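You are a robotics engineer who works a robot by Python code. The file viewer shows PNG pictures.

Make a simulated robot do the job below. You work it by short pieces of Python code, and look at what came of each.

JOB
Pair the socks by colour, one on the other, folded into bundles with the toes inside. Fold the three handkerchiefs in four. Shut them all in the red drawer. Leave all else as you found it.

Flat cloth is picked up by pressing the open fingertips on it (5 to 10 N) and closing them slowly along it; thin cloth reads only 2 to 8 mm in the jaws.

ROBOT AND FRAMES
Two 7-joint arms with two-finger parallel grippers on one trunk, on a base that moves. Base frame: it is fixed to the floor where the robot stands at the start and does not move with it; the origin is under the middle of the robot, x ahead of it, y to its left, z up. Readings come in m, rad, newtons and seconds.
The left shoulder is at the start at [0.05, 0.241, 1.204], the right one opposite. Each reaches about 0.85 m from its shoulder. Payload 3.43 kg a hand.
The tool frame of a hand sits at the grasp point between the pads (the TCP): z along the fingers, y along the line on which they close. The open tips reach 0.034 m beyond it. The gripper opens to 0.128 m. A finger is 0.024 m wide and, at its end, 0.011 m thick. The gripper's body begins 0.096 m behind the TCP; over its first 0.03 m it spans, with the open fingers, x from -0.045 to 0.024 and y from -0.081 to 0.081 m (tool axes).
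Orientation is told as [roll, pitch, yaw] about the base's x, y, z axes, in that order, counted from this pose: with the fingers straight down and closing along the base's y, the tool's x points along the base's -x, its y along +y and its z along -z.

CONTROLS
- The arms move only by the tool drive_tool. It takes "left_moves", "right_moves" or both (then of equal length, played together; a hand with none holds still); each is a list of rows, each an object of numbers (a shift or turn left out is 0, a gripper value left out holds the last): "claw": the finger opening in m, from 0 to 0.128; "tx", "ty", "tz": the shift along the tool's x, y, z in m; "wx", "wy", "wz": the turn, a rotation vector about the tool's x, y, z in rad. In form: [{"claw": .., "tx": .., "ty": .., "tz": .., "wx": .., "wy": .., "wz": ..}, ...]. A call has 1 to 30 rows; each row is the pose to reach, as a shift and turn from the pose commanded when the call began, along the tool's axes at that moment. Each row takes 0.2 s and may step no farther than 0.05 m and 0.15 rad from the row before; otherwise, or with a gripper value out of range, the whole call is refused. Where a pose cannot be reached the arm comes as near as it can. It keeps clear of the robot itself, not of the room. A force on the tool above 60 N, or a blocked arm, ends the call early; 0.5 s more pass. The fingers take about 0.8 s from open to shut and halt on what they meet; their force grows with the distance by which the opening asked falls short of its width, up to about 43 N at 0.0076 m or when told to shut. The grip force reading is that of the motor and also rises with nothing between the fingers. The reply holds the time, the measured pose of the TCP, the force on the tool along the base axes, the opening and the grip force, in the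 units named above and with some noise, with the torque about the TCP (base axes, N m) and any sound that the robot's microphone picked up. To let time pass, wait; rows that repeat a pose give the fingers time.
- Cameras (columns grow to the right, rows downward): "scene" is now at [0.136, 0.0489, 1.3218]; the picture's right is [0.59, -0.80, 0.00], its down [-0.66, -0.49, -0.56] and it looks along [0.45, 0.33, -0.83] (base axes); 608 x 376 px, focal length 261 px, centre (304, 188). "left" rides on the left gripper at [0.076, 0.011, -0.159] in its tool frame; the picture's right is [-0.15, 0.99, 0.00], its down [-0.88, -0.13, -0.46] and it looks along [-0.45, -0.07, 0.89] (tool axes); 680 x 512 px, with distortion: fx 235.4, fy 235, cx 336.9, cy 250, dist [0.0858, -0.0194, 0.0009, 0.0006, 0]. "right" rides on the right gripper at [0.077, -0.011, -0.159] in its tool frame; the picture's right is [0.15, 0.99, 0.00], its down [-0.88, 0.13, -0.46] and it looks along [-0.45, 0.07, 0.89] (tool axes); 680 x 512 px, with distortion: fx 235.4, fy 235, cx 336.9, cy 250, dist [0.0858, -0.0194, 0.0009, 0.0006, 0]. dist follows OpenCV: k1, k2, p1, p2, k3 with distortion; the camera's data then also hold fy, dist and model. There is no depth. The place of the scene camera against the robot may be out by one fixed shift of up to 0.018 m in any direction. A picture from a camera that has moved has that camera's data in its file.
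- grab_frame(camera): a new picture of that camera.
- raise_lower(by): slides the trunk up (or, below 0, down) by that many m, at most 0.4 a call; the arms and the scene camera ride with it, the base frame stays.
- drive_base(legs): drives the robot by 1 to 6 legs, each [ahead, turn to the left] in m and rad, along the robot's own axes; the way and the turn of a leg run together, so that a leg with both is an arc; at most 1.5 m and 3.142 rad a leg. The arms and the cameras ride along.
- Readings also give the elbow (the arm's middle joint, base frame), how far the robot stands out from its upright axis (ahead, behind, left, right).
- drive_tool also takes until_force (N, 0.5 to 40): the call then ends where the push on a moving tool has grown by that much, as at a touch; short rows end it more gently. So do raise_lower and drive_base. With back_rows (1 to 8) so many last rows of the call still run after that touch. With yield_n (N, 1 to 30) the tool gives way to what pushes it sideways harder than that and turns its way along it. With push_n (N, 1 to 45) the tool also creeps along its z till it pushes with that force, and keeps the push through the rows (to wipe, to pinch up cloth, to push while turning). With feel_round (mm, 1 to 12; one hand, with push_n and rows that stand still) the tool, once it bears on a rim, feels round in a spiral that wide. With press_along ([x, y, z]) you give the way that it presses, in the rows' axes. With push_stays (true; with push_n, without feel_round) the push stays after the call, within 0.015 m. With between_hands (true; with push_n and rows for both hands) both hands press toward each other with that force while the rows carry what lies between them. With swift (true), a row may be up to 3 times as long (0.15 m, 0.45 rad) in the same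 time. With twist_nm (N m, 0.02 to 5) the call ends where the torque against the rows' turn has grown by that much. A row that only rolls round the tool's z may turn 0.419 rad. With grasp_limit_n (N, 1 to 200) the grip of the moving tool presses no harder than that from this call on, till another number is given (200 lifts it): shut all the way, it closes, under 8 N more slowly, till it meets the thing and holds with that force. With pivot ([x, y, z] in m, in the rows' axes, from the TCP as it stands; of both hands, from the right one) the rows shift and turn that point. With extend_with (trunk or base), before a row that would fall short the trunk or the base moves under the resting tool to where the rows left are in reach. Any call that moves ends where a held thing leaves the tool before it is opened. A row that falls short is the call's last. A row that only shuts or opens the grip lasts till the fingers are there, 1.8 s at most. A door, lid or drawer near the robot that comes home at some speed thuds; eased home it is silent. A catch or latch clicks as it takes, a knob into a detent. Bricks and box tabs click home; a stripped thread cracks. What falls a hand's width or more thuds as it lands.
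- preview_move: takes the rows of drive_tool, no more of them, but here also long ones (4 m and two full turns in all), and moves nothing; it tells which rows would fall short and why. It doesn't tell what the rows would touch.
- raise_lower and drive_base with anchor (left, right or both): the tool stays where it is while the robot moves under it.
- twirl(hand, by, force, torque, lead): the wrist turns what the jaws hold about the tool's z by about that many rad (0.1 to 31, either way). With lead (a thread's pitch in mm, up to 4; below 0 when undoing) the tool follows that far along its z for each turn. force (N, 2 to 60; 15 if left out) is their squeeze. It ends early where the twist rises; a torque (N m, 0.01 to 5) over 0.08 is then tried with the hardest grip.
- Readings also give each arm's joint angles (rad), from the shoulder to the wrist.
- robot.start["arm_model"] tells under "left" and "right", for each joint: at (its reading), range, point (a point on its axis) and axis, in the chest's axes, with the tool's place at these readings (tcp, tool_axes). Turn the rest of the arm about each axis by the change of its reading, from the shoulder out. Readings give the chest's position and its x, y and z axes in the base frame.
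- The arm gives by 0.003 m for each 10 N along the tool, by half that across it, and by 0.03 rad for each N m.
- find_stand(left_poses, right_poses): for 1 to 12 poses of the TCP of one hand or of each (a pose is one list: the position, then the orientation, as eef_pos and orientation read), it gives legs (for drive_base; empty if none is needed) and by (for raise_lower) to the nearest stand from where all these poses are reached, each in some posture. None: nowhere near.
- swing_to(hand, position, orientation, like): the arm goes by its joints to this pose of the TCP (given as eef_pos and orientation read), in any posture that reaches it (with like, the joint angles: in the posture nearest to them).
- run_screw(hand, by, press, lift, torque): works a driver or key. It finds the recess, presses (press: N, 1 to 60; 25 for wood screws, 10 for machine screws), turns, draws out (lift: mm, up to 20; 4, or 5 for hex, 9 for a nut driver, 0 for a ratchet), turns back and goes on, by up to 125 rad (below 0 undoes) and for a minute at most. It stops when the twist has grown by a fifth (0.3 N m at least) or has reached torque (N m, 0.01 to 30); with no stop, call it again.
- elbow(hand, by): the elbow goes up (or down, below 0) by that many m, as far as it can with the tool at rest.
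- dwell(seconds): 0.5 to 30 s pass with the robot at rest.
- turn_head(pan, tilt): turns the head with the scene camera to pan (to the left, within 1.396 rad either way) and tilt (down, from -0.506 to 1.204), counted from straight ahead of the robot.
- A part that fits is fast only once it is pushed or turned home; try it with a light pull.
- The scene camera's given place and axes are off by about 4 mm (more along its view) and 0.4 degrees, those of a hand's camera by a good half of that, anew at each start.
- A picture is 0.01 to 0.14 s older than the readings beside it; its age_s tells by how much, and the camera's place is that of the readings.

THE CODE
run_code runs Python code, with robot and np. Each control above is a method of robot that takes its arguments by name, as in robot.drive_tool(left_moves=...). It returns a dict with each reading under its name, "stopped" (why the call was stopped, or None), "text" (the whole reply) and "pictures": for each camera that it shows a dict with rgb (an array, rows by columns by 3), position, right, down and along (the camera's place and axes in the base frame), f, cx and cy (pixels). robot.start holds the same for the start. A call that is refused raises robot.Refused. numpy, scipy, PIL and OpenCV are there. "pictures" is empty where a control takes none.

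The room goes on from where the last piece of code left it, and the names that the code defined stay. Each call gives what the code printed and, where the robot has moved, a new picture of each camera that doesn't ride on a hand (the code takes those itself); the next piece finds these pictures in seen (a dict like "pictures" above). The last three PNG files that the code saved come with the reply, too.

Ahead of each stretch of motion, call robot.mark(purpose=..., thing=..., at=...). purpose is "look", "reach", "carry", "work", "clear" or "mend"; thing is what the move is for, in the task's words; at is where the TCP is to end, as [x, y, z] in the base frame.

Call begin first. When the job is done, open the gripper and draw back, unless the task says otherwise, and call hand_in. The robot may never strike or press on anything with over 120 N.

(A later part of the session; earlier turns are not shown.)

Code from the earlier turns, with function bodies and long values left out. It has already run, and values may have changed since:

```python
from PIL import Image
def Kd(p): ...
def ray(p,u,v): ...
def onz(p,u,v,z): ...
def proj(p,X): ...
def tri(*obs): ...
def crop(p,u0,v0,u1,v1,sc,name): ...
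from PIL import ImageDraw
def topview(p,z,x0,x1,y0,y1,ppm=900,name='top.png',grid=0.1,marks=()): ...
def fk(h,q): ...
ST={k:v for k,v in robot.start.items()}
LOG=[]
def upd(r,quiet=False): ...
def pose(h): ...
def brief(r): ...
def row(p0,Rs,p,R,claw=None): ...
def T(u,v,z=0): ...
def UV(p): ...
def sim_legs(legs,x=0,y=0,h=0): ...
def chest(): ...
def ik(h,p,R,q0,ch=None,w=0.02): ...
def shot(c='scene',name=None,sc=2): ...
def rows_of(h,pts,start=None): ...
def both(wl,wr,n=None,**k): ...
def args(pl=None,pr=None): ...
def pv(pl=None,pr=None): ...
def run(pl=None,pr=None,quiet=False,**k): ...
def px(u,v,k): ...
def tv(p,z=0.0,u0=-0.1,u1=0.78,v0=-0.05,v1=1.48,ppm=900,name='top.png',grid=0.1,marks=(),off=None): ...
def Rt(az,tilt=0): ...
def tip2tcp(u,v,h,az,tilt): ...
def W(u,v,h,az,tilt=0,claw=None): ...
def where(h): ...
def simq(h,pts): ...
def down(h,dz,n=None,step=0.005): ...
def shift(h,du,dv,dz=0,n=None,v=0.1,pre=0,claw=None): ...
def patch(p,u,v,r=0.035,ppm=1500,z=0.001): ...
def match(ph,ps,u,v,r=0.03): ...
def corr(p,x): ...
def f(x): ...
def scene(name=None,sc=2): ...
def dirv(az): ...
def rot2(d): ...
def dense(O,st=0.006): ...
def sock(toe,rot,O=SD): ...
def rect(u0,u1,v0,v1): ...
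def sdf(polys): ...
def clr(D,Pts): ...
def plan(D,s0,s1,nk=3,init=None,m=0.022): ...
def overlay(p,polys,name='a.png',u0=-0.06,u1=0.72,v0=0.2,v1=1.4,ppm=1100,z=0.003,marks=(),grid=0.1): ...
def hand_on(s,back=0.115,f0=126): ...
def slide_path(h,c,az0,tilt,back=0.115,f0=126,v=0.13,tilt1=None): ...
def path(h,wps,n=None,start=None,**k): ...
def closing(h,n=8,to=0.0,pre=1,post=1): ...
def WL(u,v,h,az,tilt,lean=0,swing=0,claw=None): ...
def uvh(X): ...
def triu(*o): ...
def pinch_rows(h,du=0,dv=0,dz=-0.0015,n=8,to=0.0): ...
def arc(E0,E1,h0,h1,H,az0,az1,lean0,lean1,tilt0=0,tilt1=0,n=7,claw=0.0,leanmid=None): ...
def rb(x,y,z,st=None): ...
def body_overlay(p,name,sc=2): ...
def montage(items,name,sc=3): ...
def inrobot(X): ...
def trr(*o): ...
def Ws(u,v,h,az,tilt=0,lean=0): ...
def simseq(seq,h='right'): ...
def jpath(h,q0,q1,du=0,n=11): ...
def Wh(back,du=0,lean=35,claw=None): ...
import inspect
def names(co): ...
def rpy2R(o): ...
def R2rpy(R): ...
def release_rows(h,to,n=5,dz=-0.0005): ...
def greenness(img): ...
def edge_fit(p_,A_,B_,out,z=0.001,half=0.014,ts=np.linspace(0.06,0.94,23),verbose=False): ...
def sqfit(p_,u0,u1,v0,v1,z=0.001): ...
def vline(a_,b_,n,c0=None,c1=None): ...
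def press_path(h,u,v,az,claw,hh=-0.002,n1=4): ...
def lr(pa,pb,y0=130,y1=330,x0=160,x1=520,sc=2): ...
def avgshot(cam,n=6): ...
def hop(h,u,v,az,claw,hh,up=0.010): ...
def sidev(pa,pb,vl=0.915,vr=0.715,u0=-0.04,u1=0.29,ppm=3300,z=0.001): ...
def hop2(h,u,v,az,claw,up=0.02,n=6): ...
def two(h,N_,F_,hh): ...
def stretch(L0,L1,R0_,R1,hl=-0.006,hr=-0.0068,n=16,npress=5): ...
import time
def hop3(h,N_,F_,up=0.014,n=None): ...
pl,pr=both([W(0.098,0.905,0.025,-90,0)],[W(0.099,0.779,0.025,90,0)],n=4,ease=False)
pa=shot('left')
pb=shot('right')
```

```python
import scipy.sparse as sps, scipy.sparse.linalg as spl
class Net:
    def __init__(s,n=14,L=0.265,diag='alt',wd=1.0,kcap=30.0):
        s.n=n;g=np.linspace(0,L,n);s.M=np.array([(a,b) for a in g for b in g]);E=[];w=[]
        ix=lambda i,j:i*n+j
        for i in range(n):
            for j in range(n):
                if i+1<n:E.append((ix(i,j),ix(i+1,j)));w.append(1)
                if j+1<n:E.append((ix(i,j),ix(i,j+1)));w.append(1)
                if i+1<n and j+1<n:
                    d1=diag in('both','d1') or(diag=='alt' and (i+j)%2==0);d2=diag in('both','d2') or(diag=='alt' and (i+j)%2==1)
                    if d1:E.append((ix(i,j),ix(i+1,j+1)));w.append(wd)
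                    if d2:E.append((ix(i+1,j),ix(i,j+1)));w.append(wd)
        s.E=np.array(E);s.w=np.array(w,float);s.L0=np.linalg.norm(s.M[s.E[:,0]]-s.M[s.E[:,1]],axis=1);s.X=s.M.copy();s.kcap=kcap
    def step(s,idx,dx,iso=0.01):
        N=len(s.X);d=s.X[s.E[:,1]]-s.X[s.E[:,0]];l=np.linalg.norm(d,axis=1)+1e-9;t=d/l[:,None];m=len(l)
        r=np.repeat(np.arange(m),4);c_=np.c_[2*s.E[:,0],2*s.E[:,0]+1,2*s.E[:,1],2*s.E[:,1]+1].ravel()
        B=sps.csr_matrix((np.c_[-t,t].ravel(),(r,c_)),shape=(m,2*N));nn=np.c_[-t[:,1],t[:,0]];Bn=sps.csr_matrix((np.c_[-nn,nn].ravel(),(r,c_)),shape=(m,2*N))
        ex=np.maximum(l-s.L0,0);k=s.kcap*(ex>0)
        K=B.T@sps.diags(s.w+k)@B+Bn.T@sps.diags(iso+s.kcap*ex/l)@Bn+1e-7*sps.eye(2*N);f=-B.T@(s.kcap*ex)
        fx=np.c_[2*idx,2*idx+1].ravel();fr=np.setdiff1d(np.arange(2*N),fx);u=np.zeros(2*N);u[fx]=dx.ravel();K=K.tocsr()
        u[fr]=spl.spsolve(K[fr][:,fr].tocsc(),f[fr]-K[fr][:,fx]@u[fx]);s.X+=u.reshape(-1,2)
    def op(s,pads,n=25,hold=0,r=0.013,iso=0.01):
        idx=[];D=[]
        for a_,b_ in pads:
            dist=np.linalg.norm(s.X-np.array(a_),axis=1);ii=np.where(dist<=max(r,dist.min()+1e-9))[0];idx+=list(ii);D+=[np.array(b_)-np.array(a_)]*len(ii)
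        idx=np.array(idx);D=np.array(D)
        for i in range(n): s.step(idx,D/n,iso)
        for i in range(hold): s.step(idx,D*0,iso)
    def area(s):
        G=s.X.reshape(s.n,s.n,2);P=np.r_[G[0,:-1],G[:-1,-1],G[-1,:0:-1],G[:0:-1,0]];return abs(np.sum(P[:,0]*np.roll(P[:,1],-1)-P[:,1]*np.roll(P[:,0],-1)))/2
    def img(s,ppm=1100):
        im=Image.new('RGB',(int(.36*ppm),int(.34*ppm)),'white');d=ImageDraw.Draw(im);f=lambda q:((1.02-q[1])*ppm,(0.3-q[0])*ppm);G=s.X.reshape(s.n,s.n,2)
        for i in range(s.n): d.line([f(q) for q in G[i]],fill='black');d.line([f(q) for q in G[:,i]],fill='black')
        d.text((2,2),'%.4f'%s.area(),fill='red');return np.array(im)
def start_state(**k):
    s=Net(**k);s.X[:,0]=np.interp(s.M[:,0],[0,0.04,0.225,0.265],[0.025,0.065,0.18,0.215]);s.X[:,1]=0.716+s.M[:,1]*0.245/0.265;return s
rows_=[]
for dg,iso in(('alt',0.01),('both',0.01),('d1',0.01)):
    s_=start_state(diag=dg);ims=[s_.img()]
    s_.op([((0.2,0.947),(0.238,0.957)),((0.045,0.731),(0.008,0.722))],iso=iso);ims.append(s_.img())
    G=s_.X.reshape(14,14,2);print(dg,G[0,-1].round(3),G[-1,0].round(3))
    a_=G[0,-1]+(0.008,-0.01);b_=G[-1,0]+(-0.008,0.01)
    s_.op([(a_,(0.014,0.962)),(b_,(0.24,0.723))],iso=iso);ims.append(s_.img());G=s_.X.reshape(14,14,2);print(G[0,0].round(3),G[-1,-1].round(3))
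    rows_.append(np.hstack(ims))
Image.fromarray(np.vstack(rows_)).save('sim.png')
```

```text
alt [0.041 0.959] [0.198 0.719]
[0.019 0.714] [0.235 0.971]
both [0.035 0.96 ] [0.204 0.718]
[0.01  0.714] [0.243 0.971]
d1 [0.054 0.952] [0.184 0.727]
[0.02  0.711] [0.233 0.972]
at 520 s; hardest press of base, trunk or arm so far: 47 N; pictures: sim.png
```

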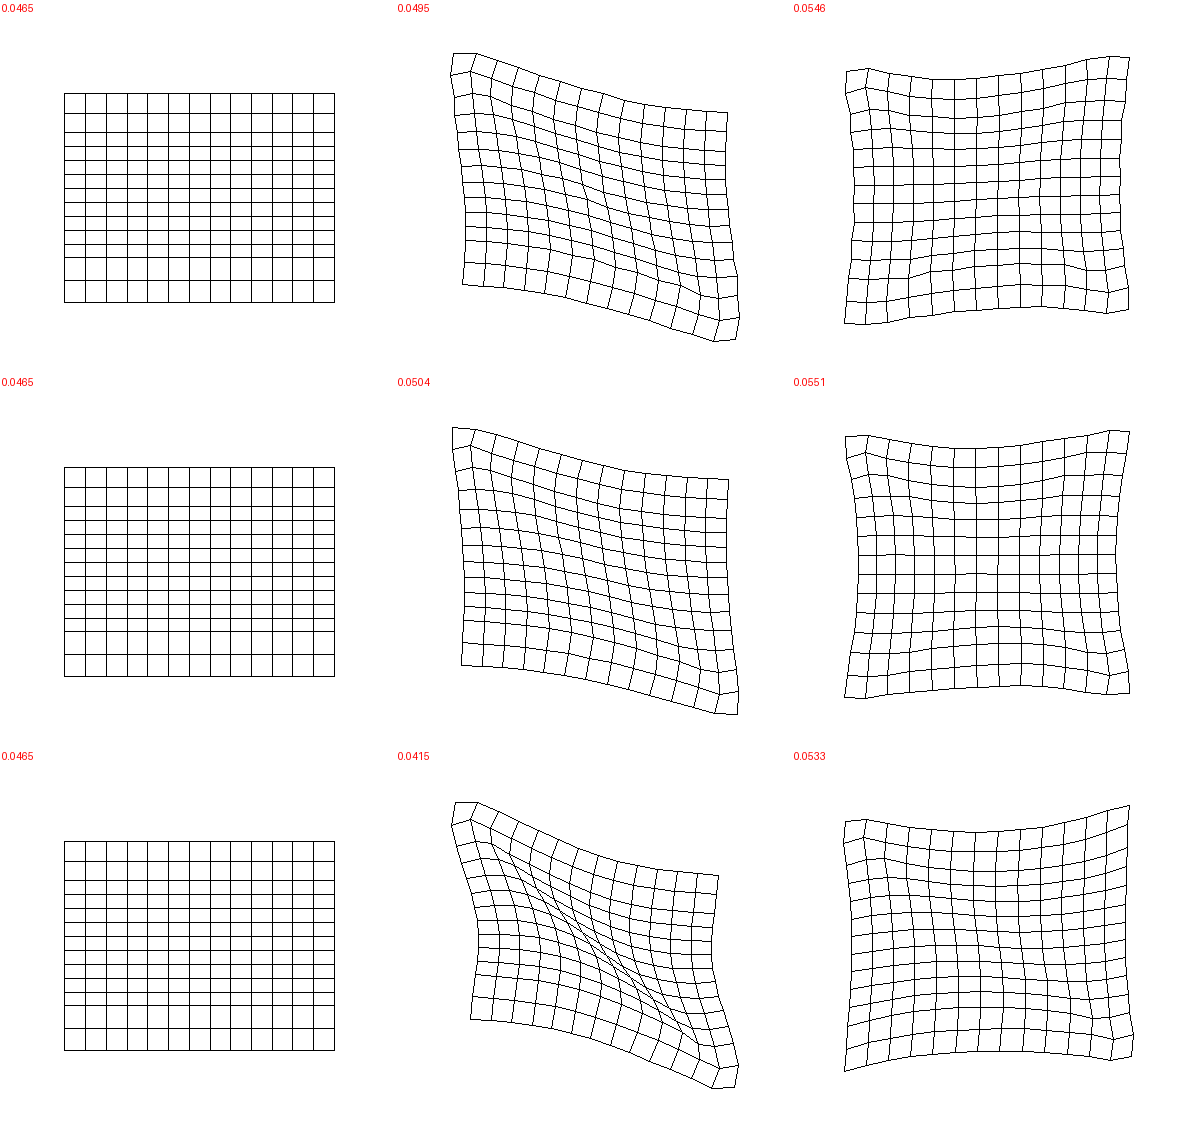

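```python
pa=shot('left');pb=shot('right');sidev(pa,pb,vl=0.90,vr=0.785,u0=-0.02,u1=0.24,ppm=3600,z=0.002)
class Rat(Net):
    """rest length follows compression at once; lengthens only past a strain ey (in units of the natural length)"""
    def setup(s,ey,ec=0.002):
        s.R=np.minimum(np.linalg.norm(s.X[s.E[:,0]]-s.X[s.E[:,1]],axis=1),s.L0);s.ey=ey;s.ec=ec;return s
    def step(s,idx,dx,iso=0.002):
        N=len(s.X);fx=np.c_[2*idx,2*idx+1].ravel();fr=np.setdiff1d(np.arange(2*N),fx);m=len(s.E)
        r=np.repeat(np.arange(m),4);c_=np.c_[2*s.E[:,0],2*s.E[:,0]+1,2*s.E[:,1],2*s.E[:,1]+1].ravel()
        for it in range(5):
            d=s.X[s.E[:,1]]-s.X[s.E[:,0]];l=np.linalg.norm(d,axis=1)+1e-9;t=d/l[:,None]
            B=sps.csr_matrix((np.c_[-t,t].ravel(),(r,c_)),shape=(m,2*N));nn=np.c_[-t[:,1],t[:,0]];Bn=sps.csr_matrix((np.c_[-nn,nn].ravel(),(r,c_)),shape=(m,2*N))
            e=l-s.R;F=np.clip(e,-s.ec*s.L0,np.maximum(s.ey*s.L0,l-s.L0));k=np.where(abs(e)>1e-9,F/np.where(abs(e)>1e-9,e,1),1)
            K=(B.T@sps.diags(k)@B+Bn.T@sps.diags(iso+np.maximum(F,0)/l)@Bn+1e-7*sps.eye(2*N)).tocsr();f=-B.T@F
            u=np.zeros(2*N)
            if it==0:u[fx]=dx.ravel()
            u[fr]=spl.spsolve(K[fr][:,fr].tocsc(),f[fr]-K[fr][:,fx]@u[fx]);s.X+=u.reshape(-1,2)
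        l=np.linalg.norm(s.X[s.E[:,0]]-s.X[s.E[:,1]],axis=1);s.R=np.minimum(np.clip(s.R,l-s.ey*s.L0,l+s.ec*s.L0),s.L0)
def start_rat(ey,ec,**k):
    s=Rat(**k);s.X[:,0]=np.interp(s.M[:,0],[0,0.04,0.225,0.265],[0.035,0.067,0.178,0.213]);s.X[:,1]=0.716+s.M[:,1]*0.245/0.265;return s.setup(ey,ec)
rows_=[]
for dg,ey,ec in(('alt',9,0.002),('alt',0.1,0.002),('alt',0.03,0.002),('alt',0.03,0.01)):
    s_=start_rat(ey,ec,diag=dg);ims=[]
    s_.op([((0.2,0.947),(0.238,0.957)),((0.048,0.731),(0.011,0.722))],n=15,iso=0.002);ims.append(s_.img(900))
    G=s_.X.reshape(14,14,2);print(dg,ey,ec,G[0,-1].round(3),G[-1,0].round(3))
    a_=G[0,-1]+(0.008,-0.01);b_=G[-1,0]+(-0.008,0.01)
    s_.op([(a_,(0.014,0.962)),(b_,(0.24,0.723))],iso=0.002);ims.append(s_.img(900));G=s_.X.reshape(14,14,2);print(G[0,0].round(3),G[-1,-1].round(3))
    rows_.append(np.vstack(ims))
Image.fromarray(np.hstack(rows_)).save('sim.png')
```

```text
alt 9 0.002 [0.08  0.947] [0.17  0.731]
[0.112 0.761] [0.137 0.923]
alt 0.1 0.002 [0.078 0.948] [0.172 0.729]
[0.104 0.753] [0.147 0.931]
alt 0.03 0.002 [0.072 0.947] [0.178 0.729]
[0.081 0.75 ] [0.172 0.935]
alt 0.03 0.01 [0.058 0.961] [0.192 0.716]
[0.05  0.719] [0.196 0.966]
at 520 s; hardest press of base, trunk or arm so far: 47 N; pictures: ab.png, sim.png
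```

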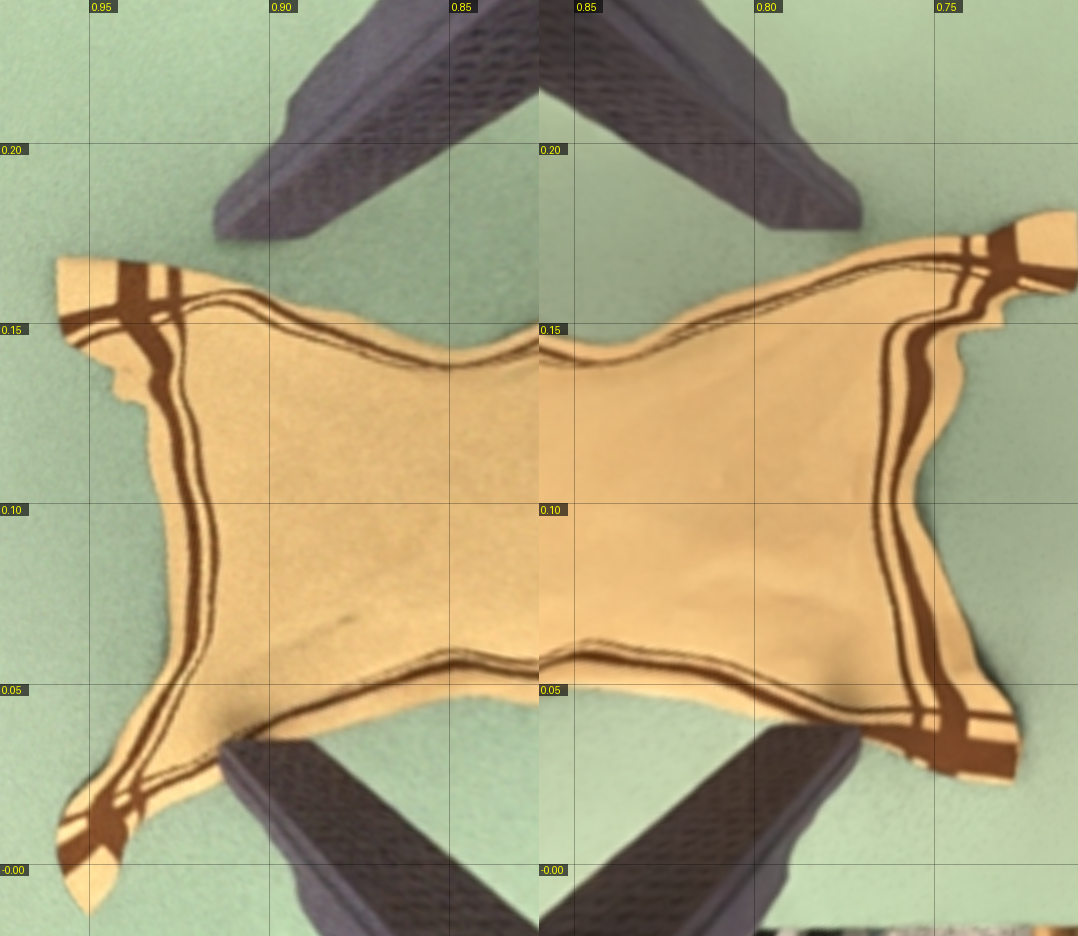

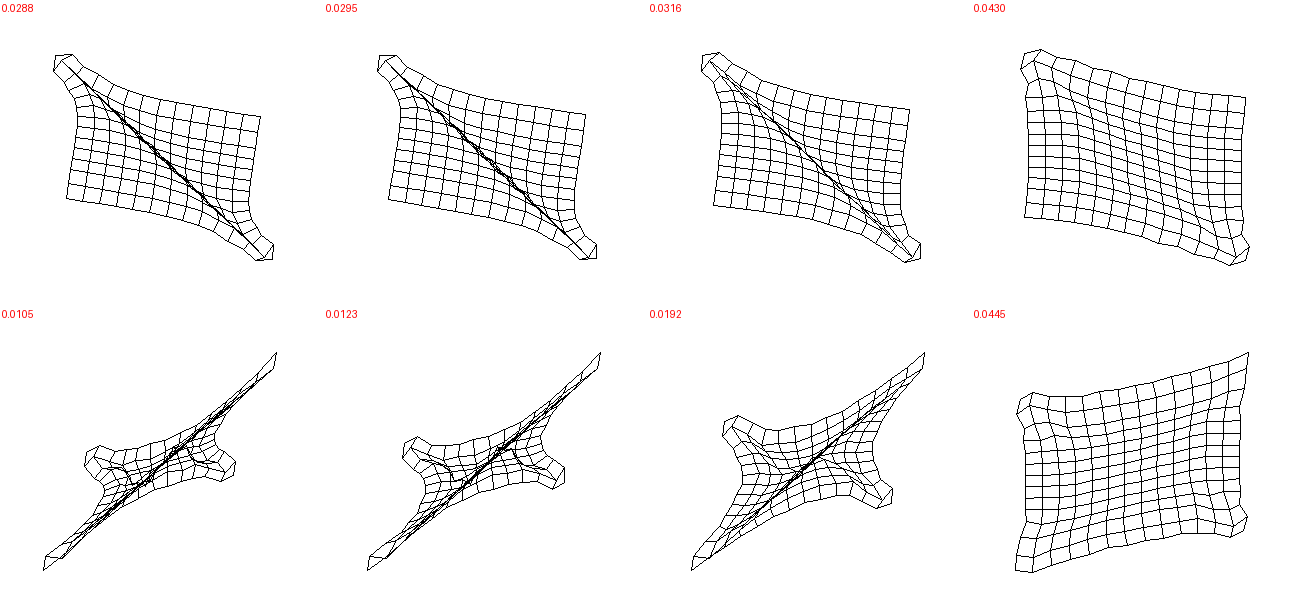

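```python
import copy
def arcpts(P,n):
    P=np.array(P,float);s_=np.r_[0,np.cumsum(np.linalg.norm(np.diff(P,axis=0),axis=1))];t_=np.linspace(0,s_[-1],n);return np.c_[np.interp(t_,s_,P[:,0]),np.interp(t_,s_,P[:,1])]
def from_outline(near,far,right,left,ey,ec,n=14,diag='alt'):
    s=Rat(n=n,diag=diag);G=np.zeros((n,n,2));G[0]=arcpts(near,n);G[-1]=arcpts(far,n);G[:,0]=arcpts(right,n);G[:,-1]=arcpts(left,n)
    G[1:-1,1:-1]=G[0].mean(0)
    for it in range(1500): G[1:-1,1:-1]=(G[:-2,1:-1]+G[2:,1:-1]+G[1:-1,:-2]+G[1:-1,2:])/4
    s.X=G.reshape(-1,2);return s.setup(ey,ec)
NRc,NLc,FRc,FLc=(0.01,0.727),(-0.013,0.95),(0.181,0.708),(0.168,0.959)
OUT=dict(near=[NRc,(0.03,0.755),(0.04,0.79),(0.048,0.845),(0.038,0.885),(0.015,0.935),NLc],far=[FRc,(0.172,0.76),(0.158,0.805),(0.143,0.85),(0.154,0.89),(0.165,0.92),FLc],
 right=[NRc,(0.045,0.73),(0.10,0.756),(0.14,0.743),(0.158,0.715),FRc],left=[NLc,(0.01,0.958),(0.055,0.93),(0.10,0.93),(0.13,0.94),(0.148,0.957),FLc])
def mop(s,i0,i1,j0,j1,over=1.04,n=14,maxu=0.139,maxv=1.0):
    G=s.X.reshape(s.n,s.n,2);a=0.265/(s.n-1);ij=[(i0,j0),(i1,j0),(i0,j1),(i1,j1)];P=np.array([G[x] for x in ij]);c_=P.mean(0)
    du=min((i1-i0)*a*over,maxu);dv=min((j1-j0)*a*over,maxv);Q=c_+np.array([(-du/2,-dv/2),(du/2,-dv/2),(-du/2,dv/2),(du/2,dv/2)])
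    s.op(list(zip(P,Q)),n=n,iso=0.002,r=0.009,hold=1)
    for k_ in range(3): s.step(np.array([s.n*(s.n//2)+s.n//2]),np.zeros((1,2)),0.002)
    s.X+=np.array([0.125,0.845])-s.X.mean(0)
def show(seq,s0,ppm=600):
    s=copy.deepcopy(s0);ims=[s.img(ppm)]
    for o in seq: mop(s,*o[:4],**(o[4] if len(o)>4 else {}));ims.append(s.img(ppm))
    return np.hstack(ims),s
t0_=time.time();S0=from_outline(ey=0.03,ec=0.0028,**OUT)
TR=dict(maxu=1.0,maxv=0.139)
seqs=[[(0,6,0,13),(6,13,0,13),(0,6,3,10),(6,13,3,10),(0,6,0,13),(6,13,0,13)],
[(1,7,1,12),(6,12,1,12),(0,6,3,10),(7,13,3,10),(0,6,0,13),(7,13,0,13)],
[(0,13,3,10,TR),(3,10,0,13),(0,13,3,10,TR),(3,10,0,13),(0,6,0,13),(7,13,0,13)],
[(0,13,0,6,TR),(0,13,7,13,TR),(0,6,0,13),(7,13,0,13),(0,13,3,10,TR),(3,10,0,13)]]
Image.fromarray(np.vstack([show(q_,S0)[0] for q_ in seqs])).save('sim.png');print(time.time()-t0_)
```

```text
5.16858434677124
at 520 s; hardest press of base, trunk or arm so far: 47 N; pictures: sim.png
```

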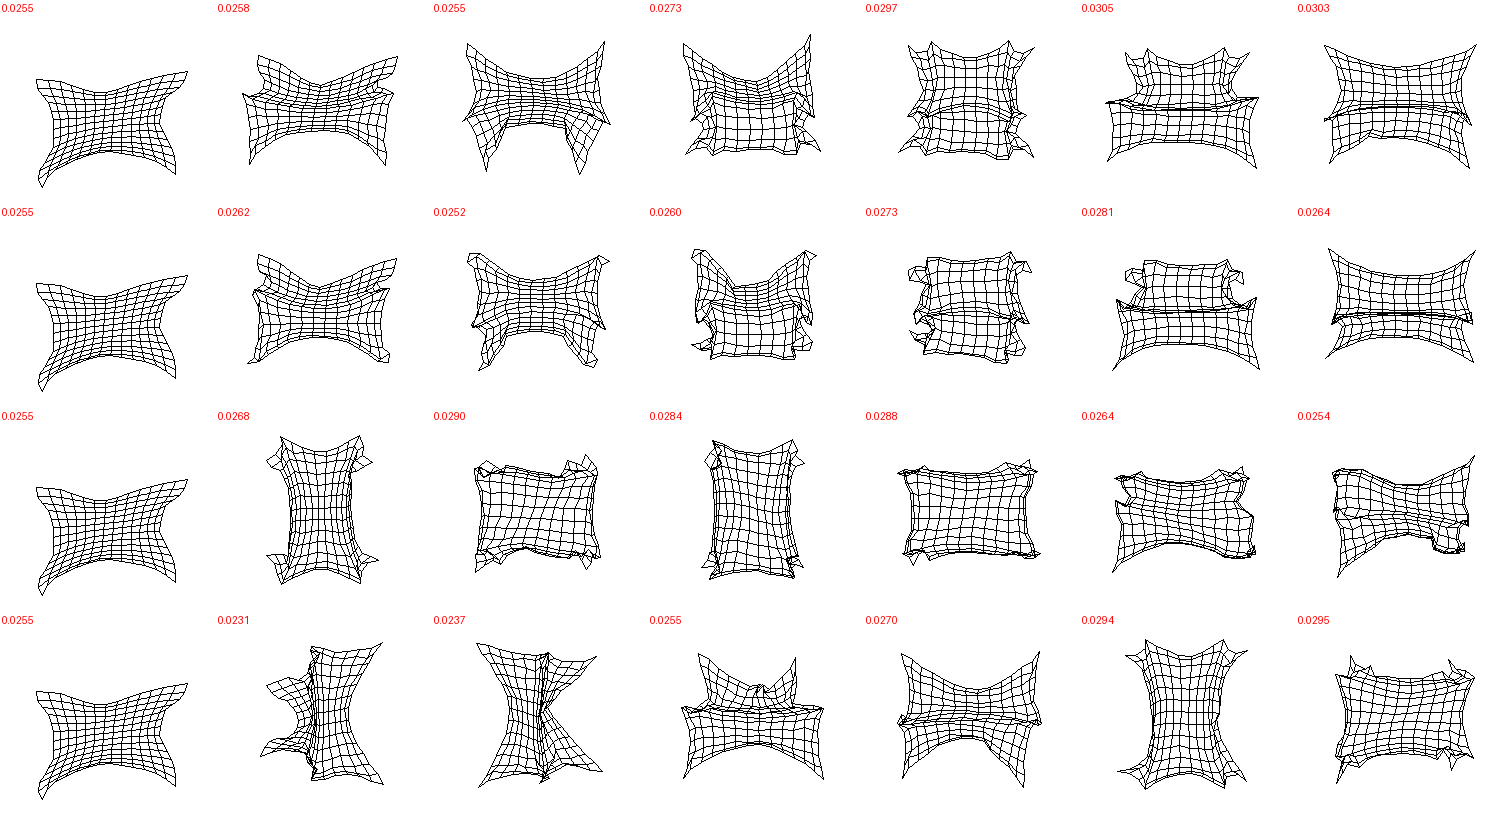

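```python
from scipy.linalg import solveh_banded
class R2:
    def __init__(s,X,n,ey,ratio,pw,diag='alt',kc=1.0,q=0.0):
        b_=Net(n=n,diag=diag);s.n=n;s.E=b_.E;s.L0=b_.L0;s.M=b_.M;s.X=X.copy();s.ey=ey;s.ratio=ratio;s.pw=pw;s.q=q
        s.R=np.minimum(np.linalg.norm(X[s.E[:,0]]-X[s.E[:,1]],axis=1),s.L0);s.a=0.265/(n-1)
        D=np.c_[2*s.E[:,0],2*s.E[:,0]+1,2*s.E[:,1],2*s.E[:,1]+1];s.D=D;I=np.repeat(D,4,1);J=np.tile(D,(1,4));s.mask=I>=J;s.bw=int((I-J).max())+1;s.N=2*n*n
        s.flat=((I-J)*s.N+J)[s.mask]
    area=Net.area;img=Net.img
    def step(s,idx,dx,iso=0.002,its=5):
        fx=np.c_[2*idx,2*idx+1].ravel();tgt=s.X.ravel()[fx]+dx.ravel();rr=np.maximum(s.R/s.L0,0.08)
        ks=rr**(-s.q);ft=s.ey*s.a;fc=ft/s.ratio*rr**(-s.pw);fc=np.minimum(fc,3*ft)
        for it in range(its):
            d=s.X[s.E[:,1]]-s.X[s.E[:,0]];l=np.linalg.norm(d,axis=1)+1e-9;t=d/l[:,None];e=l-s.R
            F=np.clip(ks*e,-fc,np.maximum(ft,l-s.L0));k=np.where(abs(e)>1e-9,F/np.where(abs(e)>1e-9,e,1),ks)
            b=np.c_[-t,t];bn=np.c_[t[:,1],-t[:,0],-t[:,1],t[:,0]];kn=iso+np.maximum(F,0)/l
            V=k[:,None]*(b[:,:,None]*b[:,None,:]).reshape(-1,16)+kn[:,None]*(bn[:,:,None]*bn[:,None,:]).reshape(-1,16)
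            ab=np.bincount(s.flat,V[s.mask],s.bw*s.N).reshape(s.bw,s.N);ab[0]+=1e-6;ab[0,fx]+=1e4
            f=-np.bincount(s.D.ravel(),(b*F[:,None]).ravel(),s.N);f[fx]+=1e4*(tgt-s.X.ravel()[fx])
            s.X+=solveh_banded(ab,f,lower=True,check_finite=False).reshape(-1,2)
        l=np.linalg.norm(s.X[s.E[:,0]]-s.X[s.E[:,1]],axis=1);s.R=np.minimum(np.clip(s.R,l-ft/ks,l+fc/ks),s.L0)
    op=Net.op
    def relax(s):
        for k_ in range(2): s.step(np.zeros(0,int),np.zeros((0,2)),0.002)
    def outline(s):
        G=s.X.reshape(s.n,s.n,2);P=np.r_[G[0,:-1],G[:-1,-1],G[-1,:0:-1],G[:0:-1,0],G[:1,0]];return arcpts(P,400)
def misfit(s,pts):
    O=s.outline();return np.linalg.norm(np.array(pts)[:,None]-O[None],axis=2).min(1)
OB=[(0.245,0.968),(0.215,0.968),(0.185,0.955),(0.15,0.928),(0.11,0.935),(0.085,0.937),(0.066,0.94),(0.19,0.732),(0.16,0.729),(0.145,0.738),(0.11,0.751),(0.07,0.728),(0.025,0.707),(0.19,0.81),(0.063,0.87),(0.197,0.88),(0.052,0.81)]
OC=[(0.189,0.942),(0.14,0.927),(0.115,0.902),(0.095,0.908),(0.03,0.965),(0.178,0.87),(0.165,0.845),(0.13,0.786),(0.068,0.748),(0.072,0.87),(0.077,0.82),(0.18,0.765),(0.185,0.805),(0.04,0.925)]
OD=dict(near=[(0.008,0.735),(0.03,0.757),(0.046,0.785),(0.046,0.83),(0.042,0.89),(0.02,0.93),(-0.011,0.954)],far=[(0.189,0.724),(0.16,0.765),(0.14,0.79),(0.129,0.85),(0.145,0.898),(0.175,0.954)],
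 right=[(0.008,0.735),(0.035,0.727),(0.10,0.744),(0.135,0.732),(0.15,0.735),(0.168,0.716),(0.189,0.724)],left=[(-0.011,0.954),(0.01,0.963),(0.06,0.933),(0.10,0.939),(0.135,0.955),(0.152,0.961),(0.175,0.954)])
OE=[(0.145,0.85),(0.044,0.848),(0.10,0.925),(0.06,0.925),(0.125,0.93),(0.10,0.758),(0.13,0.744),(0.06,0.742),(0.166,0.959),(0.176,0.74),(0.024,0.73)]
def trial(n,ey,ratio,pw,diag,q,pics=False):
    M=Net(n=n).M;X=np.c_[np.interp(M[:,0],[0,0.04,0.225,0.265],[0.035,0.067,0.178,0.213]),0.716+M[:,1]*0.245/0.265]
    s=R2(X,n,ey,ratio,pw,diag,q=q);s.op([((0.2,0.947),(0.238,0.957)),((0.048,0.731),(0.011,0.722))],n=12,iso=0.002);e1=misfit(s,OB);i1=s.img(700);s.relax()
    G=s.X.reshape(n,n,2);s.op([(G[0,-1]+(0.008,-0.01),(0.014,0.962)),(G[-1,0]+(-0.008,0.01),(0.24,0.723))],n=20,iso=0.002);e2=misfit(s,OC);i2=s.img(700)
    s=R2(from_outline(ey=ey,ec=0.001,n=n,**OD).X,n,ey,ratio,pw,diag,q=q)
    s.op([((0.049,0.9),(0.0405,0.9)),((0.13,0.9),(0.156,0.9)),((0.054,0.785),(0.043,0.7846)),((0.131,0.785),(0.157,0.7846))],n=8,iso=0.002,r=0.012);e3=misfit(s,OE)
    r_=[np.sqrt((e**2).mean()) for e in(e1,e2,e3)]
    return (r_,np.hstack([i1,i2,s.img(700)])) if pics else r_
t0_=time.time();res=[]
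for dg in('alt','both'):
  for ey in(0.01,0.04):
    for ratio in(6,12,30,100):
      for pw in(0,1,2):
        r_=trial(14,ey,ratio,pw,dg,0);res.append((sum(r_),dg,ey,ratio,pw,np.round(r_,4)))
res.sort(key=lambda x:x[0]);[print(x) for x in res[:14]];print(time.time()-t0_)
Image.fromarray(np.vstack([trial(14,x[2],x[3],x[4],x[1],0,True)[1] for x in res[:3]])).save('sim.png')
```

```text
(np.float64(0.021188092898531442), 'both', 0.01, 12, 0, array([0.009 , 0.0083, 0.0039]))
(np.float64(0.021463788735991543), 'both', 0.01, 30, 1, array([0.0094, 0.0076, 0.0044]))
(np.float64(0.02232372614652758), 'alt', 0.04, 30, 1, array([0.0089, 0.0108, 0.0027]))
(np.float64(0.022880899309266626), 'alt', 0.01, 12, 0, array([0.0082, 0.0116, 0.0031]))
(np.float64(0.023039602302665003), 'alt', 0.04, 12, 0, array([0.0085, 0.0118, 0.0028]))
(np.float64(0.023064013282689942), 'both', 0.04, 30, 1, array([0.0105, 0.0086, 0.0039]))
(np.float64(0.023230441983921546), 'alt', 0.01, 30, 1, array([0.0094, 0.0108, 0.003 ]))
(np.float64(0.02444455929334272), 'alt', 0.01, 30, 2, array([0.0088, 0.0128, 0.0028]))
(np.float64(0.02535662633628026), 'both', 0.01, 30, 2, array([0.0096, 0.012 , 0.0038]))
(np.float64(0.027074455335107953), 'alt', 0.04, 30, 2, array([0.0096, 0.0149, 0.0025]))
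(np.float64(0.02736813012409593), 'alt', 0.04, 100, 2, array([0.0107, 0.0133, 0.0034]))
(np.float64(0.027587203561420682), 'both', 0.04, 100, 2, array([0.0106, 0.0118, 0.0052]))
(np.float64(0.028356128328092704), 'both', 0.04, 12, 0, array([0.0113, 0.0136, 0.0034]))
(np.float64(0.030065648155246462), 'alt', 0.01, 100, 2, array([0.0124, 0.014 , 0.0036]))
4.040891647338867
at 520 s; hardest press of base, trunk or arm so far: 47 N; pictures: sim.png
```

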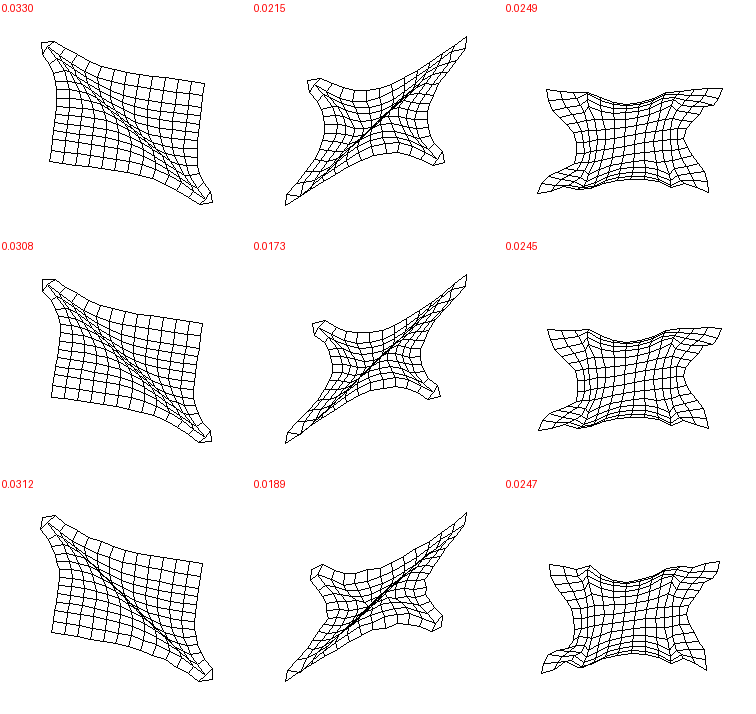

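```python
class R3(R2):
    # linear links, stiff in tension (1), soft in compression (1/ratio); the rest length follows by the share 'ey' each step
    def step(s,idx,dx,iso=0.002,its=4):
        fx=np.c_[2*idx,2*idx+1].ravel();tgt=s.X.ravel()[fx]+dx.ravel();rr=np.maximum(s.R/s.L0,0.08);ks=rr**(-s.q);kc=np.minimum(ks*rr**(-s.pw)/s.ratio,ks)
        for it in range(its):
            d=s.X[s.E[:,1]]-s.X[s.E[:,0]];l=np.linalg.norm(d,axis=1)+1e-9;t=d/l[:,None];e=l-s.R
            k=np.where(e>=-1e-7,ks,kc);F=k*e
            b=np.c_[-t,t];bn=np.c_[t[:,1],-t[:,0],-t[:,1],t[:,0]];kn=iso+np.maximum(F,0)/l
            V=k[:,None]*(b[:,:,None]*b[:,None,:]).reshape(-1,16)+kn[:,None]*(bn[:,:,None]*bn[:,None,:]).reshape(-1,16)
            ab=np.bincount(s.flat,V[s.mask],s.bw*s.N).reshape(s.bw,s.N);ab[0]+=1e-6;ab[0,fx]+=1e4
            f=-np.bincount(s.D.ravel(),(b*F[:,None]).ravel(),s.N);f[fx]+=1e4*(tgt-s.X.ravel()[fx])
            s.X+=solveh_banded(ab,f,lower=True,check_finite=False).reshape(-1,2)
        l=np.linalg.norm(s.X[s.E[:,0]]-s.X[s.E[:,1]],axis=1);s.l=l;s.R=np.minimum(s.R+s.ey*(l-s.R),s.L0)
    def relax(s):
        s.R=np.minimum(s.l,s.L0);R2.relax(s)
R2_=R2
def trial2(cls,*a_,**k_):
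    global R2
    keep=R2
    src=inspect.getsource(trial).replace('R2(','CLS(').replace('def trial','def _t')
    g_=dict(globals());g_['CLS']=cls;exec(src,g_);return g_['_t'](*a_,**k_)
t0_=time.time();res=[]
for dg in('alt','both','d1','d2'):
  for ey in(0.0,0.3):
    for ratio in(10,30,100,1000):
      for pw,q in((0,0),(1,0),(0,1),(1,1)):
        try: r_=trial2(R3,14,ey,ratio,pw,dg,q);res.append((round(sum(r_),4),dg,ey,ratio,pw,q,np.round(r_,4)))
        except Exception as e_: pass
res.sort(key=lambda x:x[0]);[print(x) for x in res[:14]];print(time.time()-t0_)
Image.fromarray(np.vstack([trial2(R3,14,x[2],x[3],x[4],x[1],x[5],True)[1] for x in res[:3]])).save('sim.png')
```

```text
(np.float64(0.0235), 'alt', 0.3, 30, 0, 0, array([0.0086, 0.0121, 0.0028]))
(np.float64(0.0251), 'both', 0.3, 30, 0, 0, array([0.0102, 0.0116, 0.0034]))
(np.float64(0.0254), 'alt', 0.3, 30, 0, 1, array([0.0095, 0.0129, 0.003 ]))
(np.float64(0.0264), 'alt', 0.0, 30, 0, 0, array([0.0092, 0.0149, 0.0023]))
(np.float64(0.0264), 'alt', 0.3, 30, 1, 0, array([0.0097, 0.0142, 0.0025]))
(np.float64(0.0268), 'both', 0.0, 100, 1, 0, array([0.0092, 0.0138, 0.0039]))
(np.float64(0.0269), 'both', 0.3, 100, 1, 1, array([0.0098, 0.0125, 0.0046]))
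(np.float64(0.027), 'alt', 0.3, 100, 1, 1, array([0.0091, 0.0141, 0.0039]))
(np.float64(0.0274), 'both', 0.3, 100, 1, 0, array([0.0096, 0.0135, 0.0044]))
(np.float64(0.0282), 'both', 0.0, 100, 0, 0, array([0.0093, 0.0148, 0.0041]))
(np.float64(0.0283), 'alt', 0.0, 30, 1, 0, array([0.0102, 0.0158, 0.0023]))
(np.float64(0.0284), 'alt', 0.0, 30, 0, 1, array([0.0096, 0.0162, 0.0026]))
(np.float64(0.0287), 'alt', 0.0, 100, 1, 0, array([0.0094, 0.0163, 0.003 ]))
(np.float64(0.0289), 'both', 0.0, 100, 1, 1, array([0.0095, 0.0153, 0.0041]))
9.348245620727539
at 520 s; hardest press of base, trunk or arm so far: 47 N; pictures: sim.png
```

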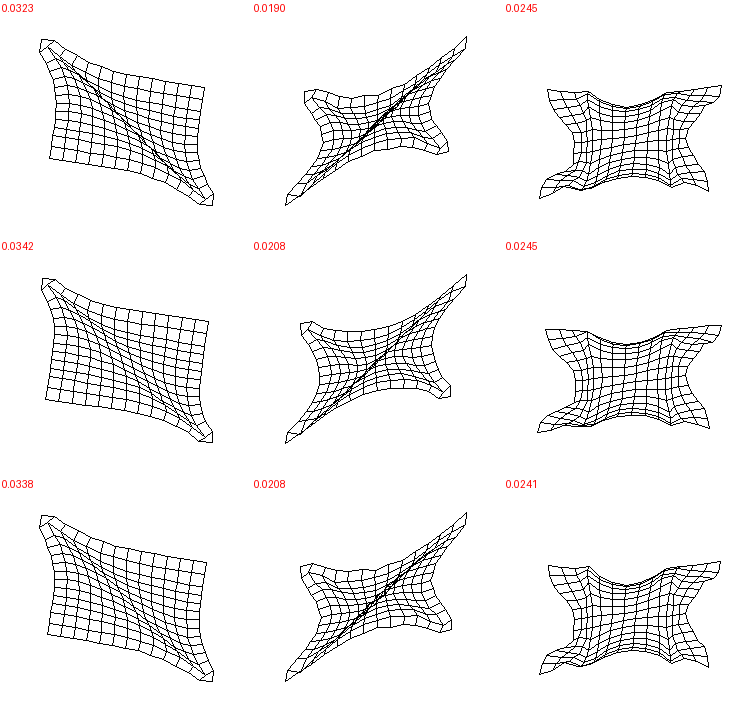

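```python
rng=np.random.default_rng(0)
def clone(s):
    t=copy.copy(s);t.X=s.X.copy();t.R=s.R.copy();return t
def apply_op(s,o,n=8):
    i0,i1,j0,j1,fu,fv=o;G=s.X.reshape(s.n,s.n,2);a=s.a;P=np.array([G[i0,j0],G[i1,j0],G[i0,j1],G[i1,j1]]);c_=P.mean(0)
    cu=(np.linalg.norm(P[1]-P[0])+np.linalg.norm(P[3]-P[2]))/2;cv=(np.linalg.norm(P[2]-P[0])+np.linalg.norm(P[3]-P[1]))/2
    du=cu+fu*((i1-i0)*a*1.05-cu);dv=cv+fv*((j1-j0)*a*1.05-cv)
    if cv>=0.105 and cu<=0.139: du=min(du,0.139)
    elif cu>=0.105 and cv<=0.139: dv=min(dv,0.139)
    else: return False
    Q=c_+np.array([(-du/2,-dv/2),(du/2,-dv/2),(-du/2,dv/2),(du/2,dv/2)])
    s.op(list(zip(P,Q)),n=n,iso=0.002,r=0.011);s.relax();s.X+=np.array([0.125,0.845])-s.X.mean(0);return True
def rand_op():
    while True:
        i0,i1=sorted(rng.integers(0,14,2));j0,j1=sorted(rng.integers(0,14,2))
        if i1-i0>=3 and j1-j0>=3: return (int(i0),int(i1),int(j0),int(j1),float(rng.choice([0.3,0.7,1])),float(rng.choice([0.3,0.7,1])))
def greedy(s,steps,N=220):
    ims=[s.img(500)];seq=[]
    for k_ in range(steps):
        best=None;cnt=0
        while cnt<N:
            o=rand_op();t=clone(s)
            if not apply_op(t,o): continue
            cnt+=1
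            if best is None or t.area()>best[0]: best=(t.area(),o,t)
        s=best[2];seq.append(best[1]);ims.append(s.img(500));print(k_,round(best[0],4),best[1])
    return s,seq,np.hstack(ims)
t0_=time.time();Sa=R2(S0.X,14,0.02,12,0,'both');sa,seqa,ia_=greedy(Sa,8);print(time.time()-t0_)
Sb=R2(S0.X,14,0.04,30,1,'alt');sb,seqb,ib_=greedy(Sb,8)
Image.fromarray(np.vstack([ia_,ib_])).save('sim.png')
```

```text
0 0.0261 (0, 7, 2, 13, 1.0, 1.0)
1 0.0281 (3, 11, 0, 9, 0.7, 1.0)
2 0.0289 (1, 13, 2, 9, 1.0, 0.3)
3 0.0308 (3, 12, 6, 13, 1.0, 0.7)
4 0.0303 (5, 9, 0, 12, 1.0, 0.3)
5 0.0298 (0, 11, 5, 8, 0.3, 0.7)
6 0.0295 (0, 8, 1, 9, 0.7, 0.7)
7 0.0292 (0, 8, 0, 3, 0.3, 0.3)
31.90963125228882
0 0.0265 (4, 10, 0, 8, 1.0, 1.0)
1 0.027 (1, 8, 3, 11, 0.7, 1.0)
2 0.0279 (1, 8, 2, 12, 1.0, 1.0)
3 0.0289 (3, 10, 5, 13, 1.0, 0.7)
4 0.029 (4, 11, 1, 11, 1.0, 0.7)
5 0.0291 (5, 12, 0, 11, 0.7, 1.0)
6 0.0292 (1, 13, 4, 9, 0.3, 1.0)
7 0.029 (2, 10, 4, 13, 1.0, 0.7)
at 520 s; hardest press of base, trunk or arm so far: 47 N; pictures: sim.png
```

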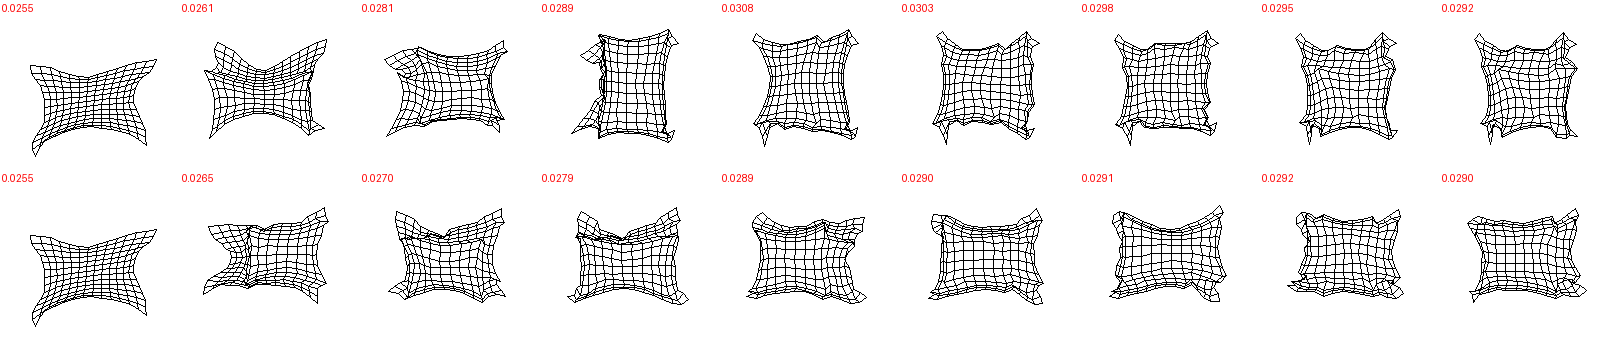

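```python
import inspect
names=['T','UV','uvh','dirv','W','WL','two','Wh','path','both','pv','run','down','shift','vline','pinch_rows','release_rows','hop2','hop3','stretch','pose','where','simq','upd','scene','shot','avgshot','crop','tv','overlay','sidev','lr','sqfit','onz','proj','triu']
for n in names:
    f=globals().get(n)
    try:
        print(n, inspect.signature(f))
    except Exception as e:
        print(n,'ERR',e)
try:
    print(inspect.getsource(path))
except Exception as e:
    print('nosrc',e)
where()
```

```text
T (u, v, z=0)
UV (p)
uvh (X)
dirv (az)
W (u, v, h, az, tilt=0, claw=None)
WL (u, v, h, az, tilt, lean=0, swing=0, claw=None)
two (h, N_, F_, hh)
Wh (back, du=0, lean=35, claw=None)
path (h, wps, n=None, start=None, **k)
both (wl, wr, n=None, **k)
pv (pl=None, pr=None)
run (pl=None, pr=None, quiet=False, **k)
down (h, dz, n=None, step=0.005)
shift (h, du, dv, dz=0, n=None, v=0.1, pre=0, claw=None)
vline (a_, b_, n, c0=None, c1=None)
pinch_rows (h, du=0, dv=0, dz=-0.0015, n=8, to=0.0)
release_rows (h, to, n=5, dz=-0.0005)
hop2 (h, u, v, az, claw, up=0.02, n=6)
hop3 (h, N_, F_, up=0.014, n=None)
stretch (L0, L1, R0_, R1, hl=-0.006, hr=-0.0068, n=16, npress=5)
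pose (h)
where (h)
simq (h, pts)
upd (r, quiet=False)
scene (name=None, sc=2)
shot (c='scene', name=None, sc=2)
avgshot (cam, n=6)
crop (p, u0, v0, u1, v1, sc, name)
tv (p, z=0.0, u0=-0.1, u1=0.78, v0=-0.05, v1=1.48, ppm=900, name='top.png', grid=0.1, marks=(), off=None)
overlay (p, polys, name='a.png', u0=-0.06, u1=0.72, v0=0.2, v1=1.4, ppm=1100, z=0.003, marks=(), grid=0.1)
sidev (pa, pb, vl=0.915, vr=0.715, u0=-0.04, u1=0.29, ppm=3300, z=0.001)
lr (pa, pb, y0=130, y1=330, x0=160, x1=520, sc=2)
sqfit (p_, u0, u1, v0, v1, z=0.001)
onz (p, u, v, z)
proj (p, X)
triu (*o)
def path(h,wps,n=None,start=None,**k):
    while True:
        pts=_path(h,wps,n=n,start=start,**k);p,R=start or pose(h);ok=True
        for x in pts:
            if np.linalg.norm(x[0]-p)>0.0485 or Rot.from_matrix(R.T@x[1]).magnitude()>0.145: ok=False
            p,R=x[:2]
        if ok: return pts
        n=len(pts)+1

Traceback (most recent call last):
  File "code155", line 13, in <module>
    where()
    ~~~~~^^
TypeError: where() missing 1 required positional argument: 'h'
at 520 s; hardest press of base, trunk or arm so far: 47 N; pictures: none, as the robot has not moved
```

```python
p=scene('s.png')
```

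```text
at 520 s; hardest press of base, trunk or arm so far: 47 N; pictures: s.png
```

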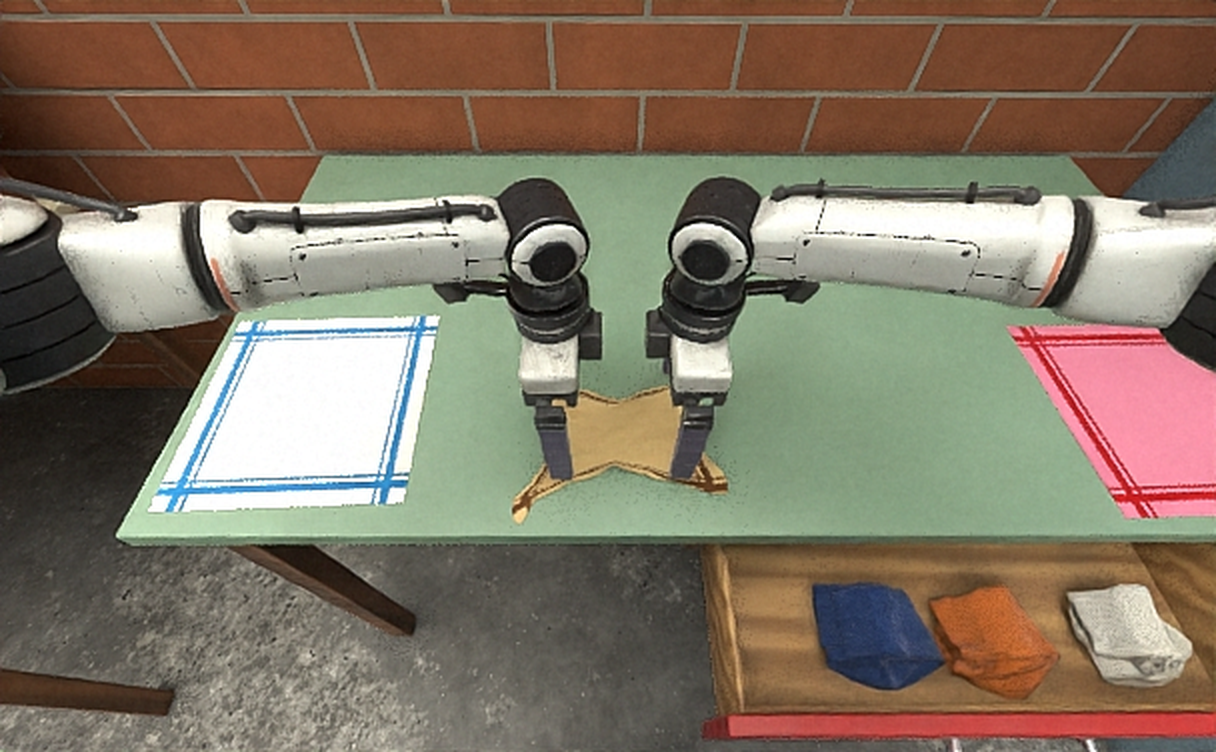

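```python
pa=avgshot('left');pb=avgshot('right')
lr(pa,pb,y0=100,y1=420,x0=120,x1=560,sc=2)
overlay(pa,[],'a.png',-0.05,0.23,0.68,1.0,3000,0.001,grid=0.05)
overlay(pb,[],'b.png',-0.05,0.23,0.68,1.0,3000,0.001,grid=0.05)
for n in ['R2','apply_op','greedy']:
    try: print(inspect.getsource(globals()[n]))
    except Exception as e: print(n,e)
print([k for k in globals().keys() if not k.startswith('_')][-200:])
```

```text
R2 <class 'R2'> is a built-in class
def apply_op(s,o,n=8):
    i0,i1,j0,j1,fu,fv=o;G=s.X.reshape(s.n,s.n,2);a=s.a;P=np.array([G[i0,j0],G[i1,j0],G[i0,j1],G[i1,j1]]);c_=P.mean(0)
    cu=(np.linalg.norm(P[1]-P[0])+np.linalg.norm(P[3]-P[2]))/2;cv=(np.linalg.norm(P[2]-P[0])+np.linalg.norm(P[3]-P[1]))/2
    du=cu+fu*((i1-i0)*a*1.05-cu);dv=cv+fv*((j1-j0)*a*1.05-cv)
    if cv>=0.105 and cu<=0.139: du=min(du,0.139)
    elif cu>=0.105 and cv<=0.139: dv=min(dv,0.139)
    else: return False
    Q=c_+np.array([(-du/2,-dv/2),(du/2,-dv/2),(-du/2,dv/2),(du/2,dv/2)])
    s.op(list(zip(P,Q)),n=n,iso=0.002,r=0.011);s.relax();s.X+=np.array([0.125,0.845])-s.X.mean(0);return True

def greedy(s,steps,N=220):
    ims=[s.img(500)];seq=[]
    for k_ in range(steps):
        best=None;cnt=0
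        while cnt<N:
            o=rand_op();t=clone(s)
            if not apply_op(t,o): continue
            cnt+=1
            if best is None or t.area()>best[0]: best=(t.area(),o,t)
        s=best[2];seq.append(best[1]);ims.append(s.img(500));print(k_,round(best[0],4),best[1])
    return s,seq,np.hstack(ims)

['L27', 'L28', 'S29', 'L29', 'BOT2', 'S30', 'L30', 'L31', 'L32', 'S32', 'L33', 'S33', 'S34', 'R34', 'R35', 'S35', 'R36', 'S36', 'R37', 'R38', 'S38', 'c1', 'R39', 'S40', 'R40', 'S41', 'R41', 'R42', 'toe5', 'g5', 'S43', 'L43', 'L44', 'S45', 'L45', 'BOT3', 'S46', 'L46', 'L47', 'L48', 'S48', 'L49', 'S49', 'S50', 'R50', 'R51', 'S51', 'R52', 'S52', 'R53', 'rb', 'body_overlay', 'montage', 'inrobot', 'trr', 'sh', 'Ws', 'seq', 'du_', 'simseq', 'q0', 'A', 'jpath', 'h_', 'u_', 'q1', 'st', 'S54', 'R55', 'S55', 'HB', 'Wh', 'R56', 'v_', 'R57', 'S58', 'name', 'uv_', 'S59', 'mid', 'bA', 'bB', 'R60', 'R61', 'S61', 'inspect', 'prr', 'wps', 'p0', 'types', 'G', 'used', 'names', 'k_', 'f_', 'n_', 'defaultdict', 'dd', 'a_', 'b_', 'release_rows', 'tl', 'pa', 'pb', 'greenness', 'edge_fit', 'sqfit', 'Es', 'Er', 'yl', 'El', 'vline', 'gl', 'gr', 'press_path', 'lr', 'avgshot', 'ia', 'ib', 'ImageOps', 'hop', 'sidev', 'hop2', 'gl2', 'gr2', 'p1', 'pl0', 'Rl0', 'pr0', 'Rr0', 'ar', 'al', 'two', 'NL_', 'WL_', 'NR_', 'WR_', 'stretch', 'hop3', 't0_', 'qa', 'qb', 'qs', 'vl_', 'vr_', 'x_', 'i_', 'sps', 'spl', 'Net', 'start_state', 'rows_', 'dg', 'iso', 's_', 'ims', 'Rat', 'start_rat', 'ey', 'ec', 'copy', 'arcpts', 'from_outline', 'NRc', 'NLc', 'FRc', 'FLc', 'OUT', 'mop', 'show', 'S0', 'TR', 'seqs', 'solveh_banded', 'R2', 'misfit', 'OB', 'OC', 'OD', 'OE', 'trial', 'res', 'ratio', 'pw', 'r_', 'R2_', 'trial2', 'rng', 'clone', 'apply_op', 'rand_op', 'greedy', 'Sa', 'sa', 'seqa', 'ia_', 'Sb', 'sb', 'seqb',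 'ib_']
at 520 s; hardest press of base, trunk or arm so far: 47 N; pictures: lr.png, a.png, b.png
```

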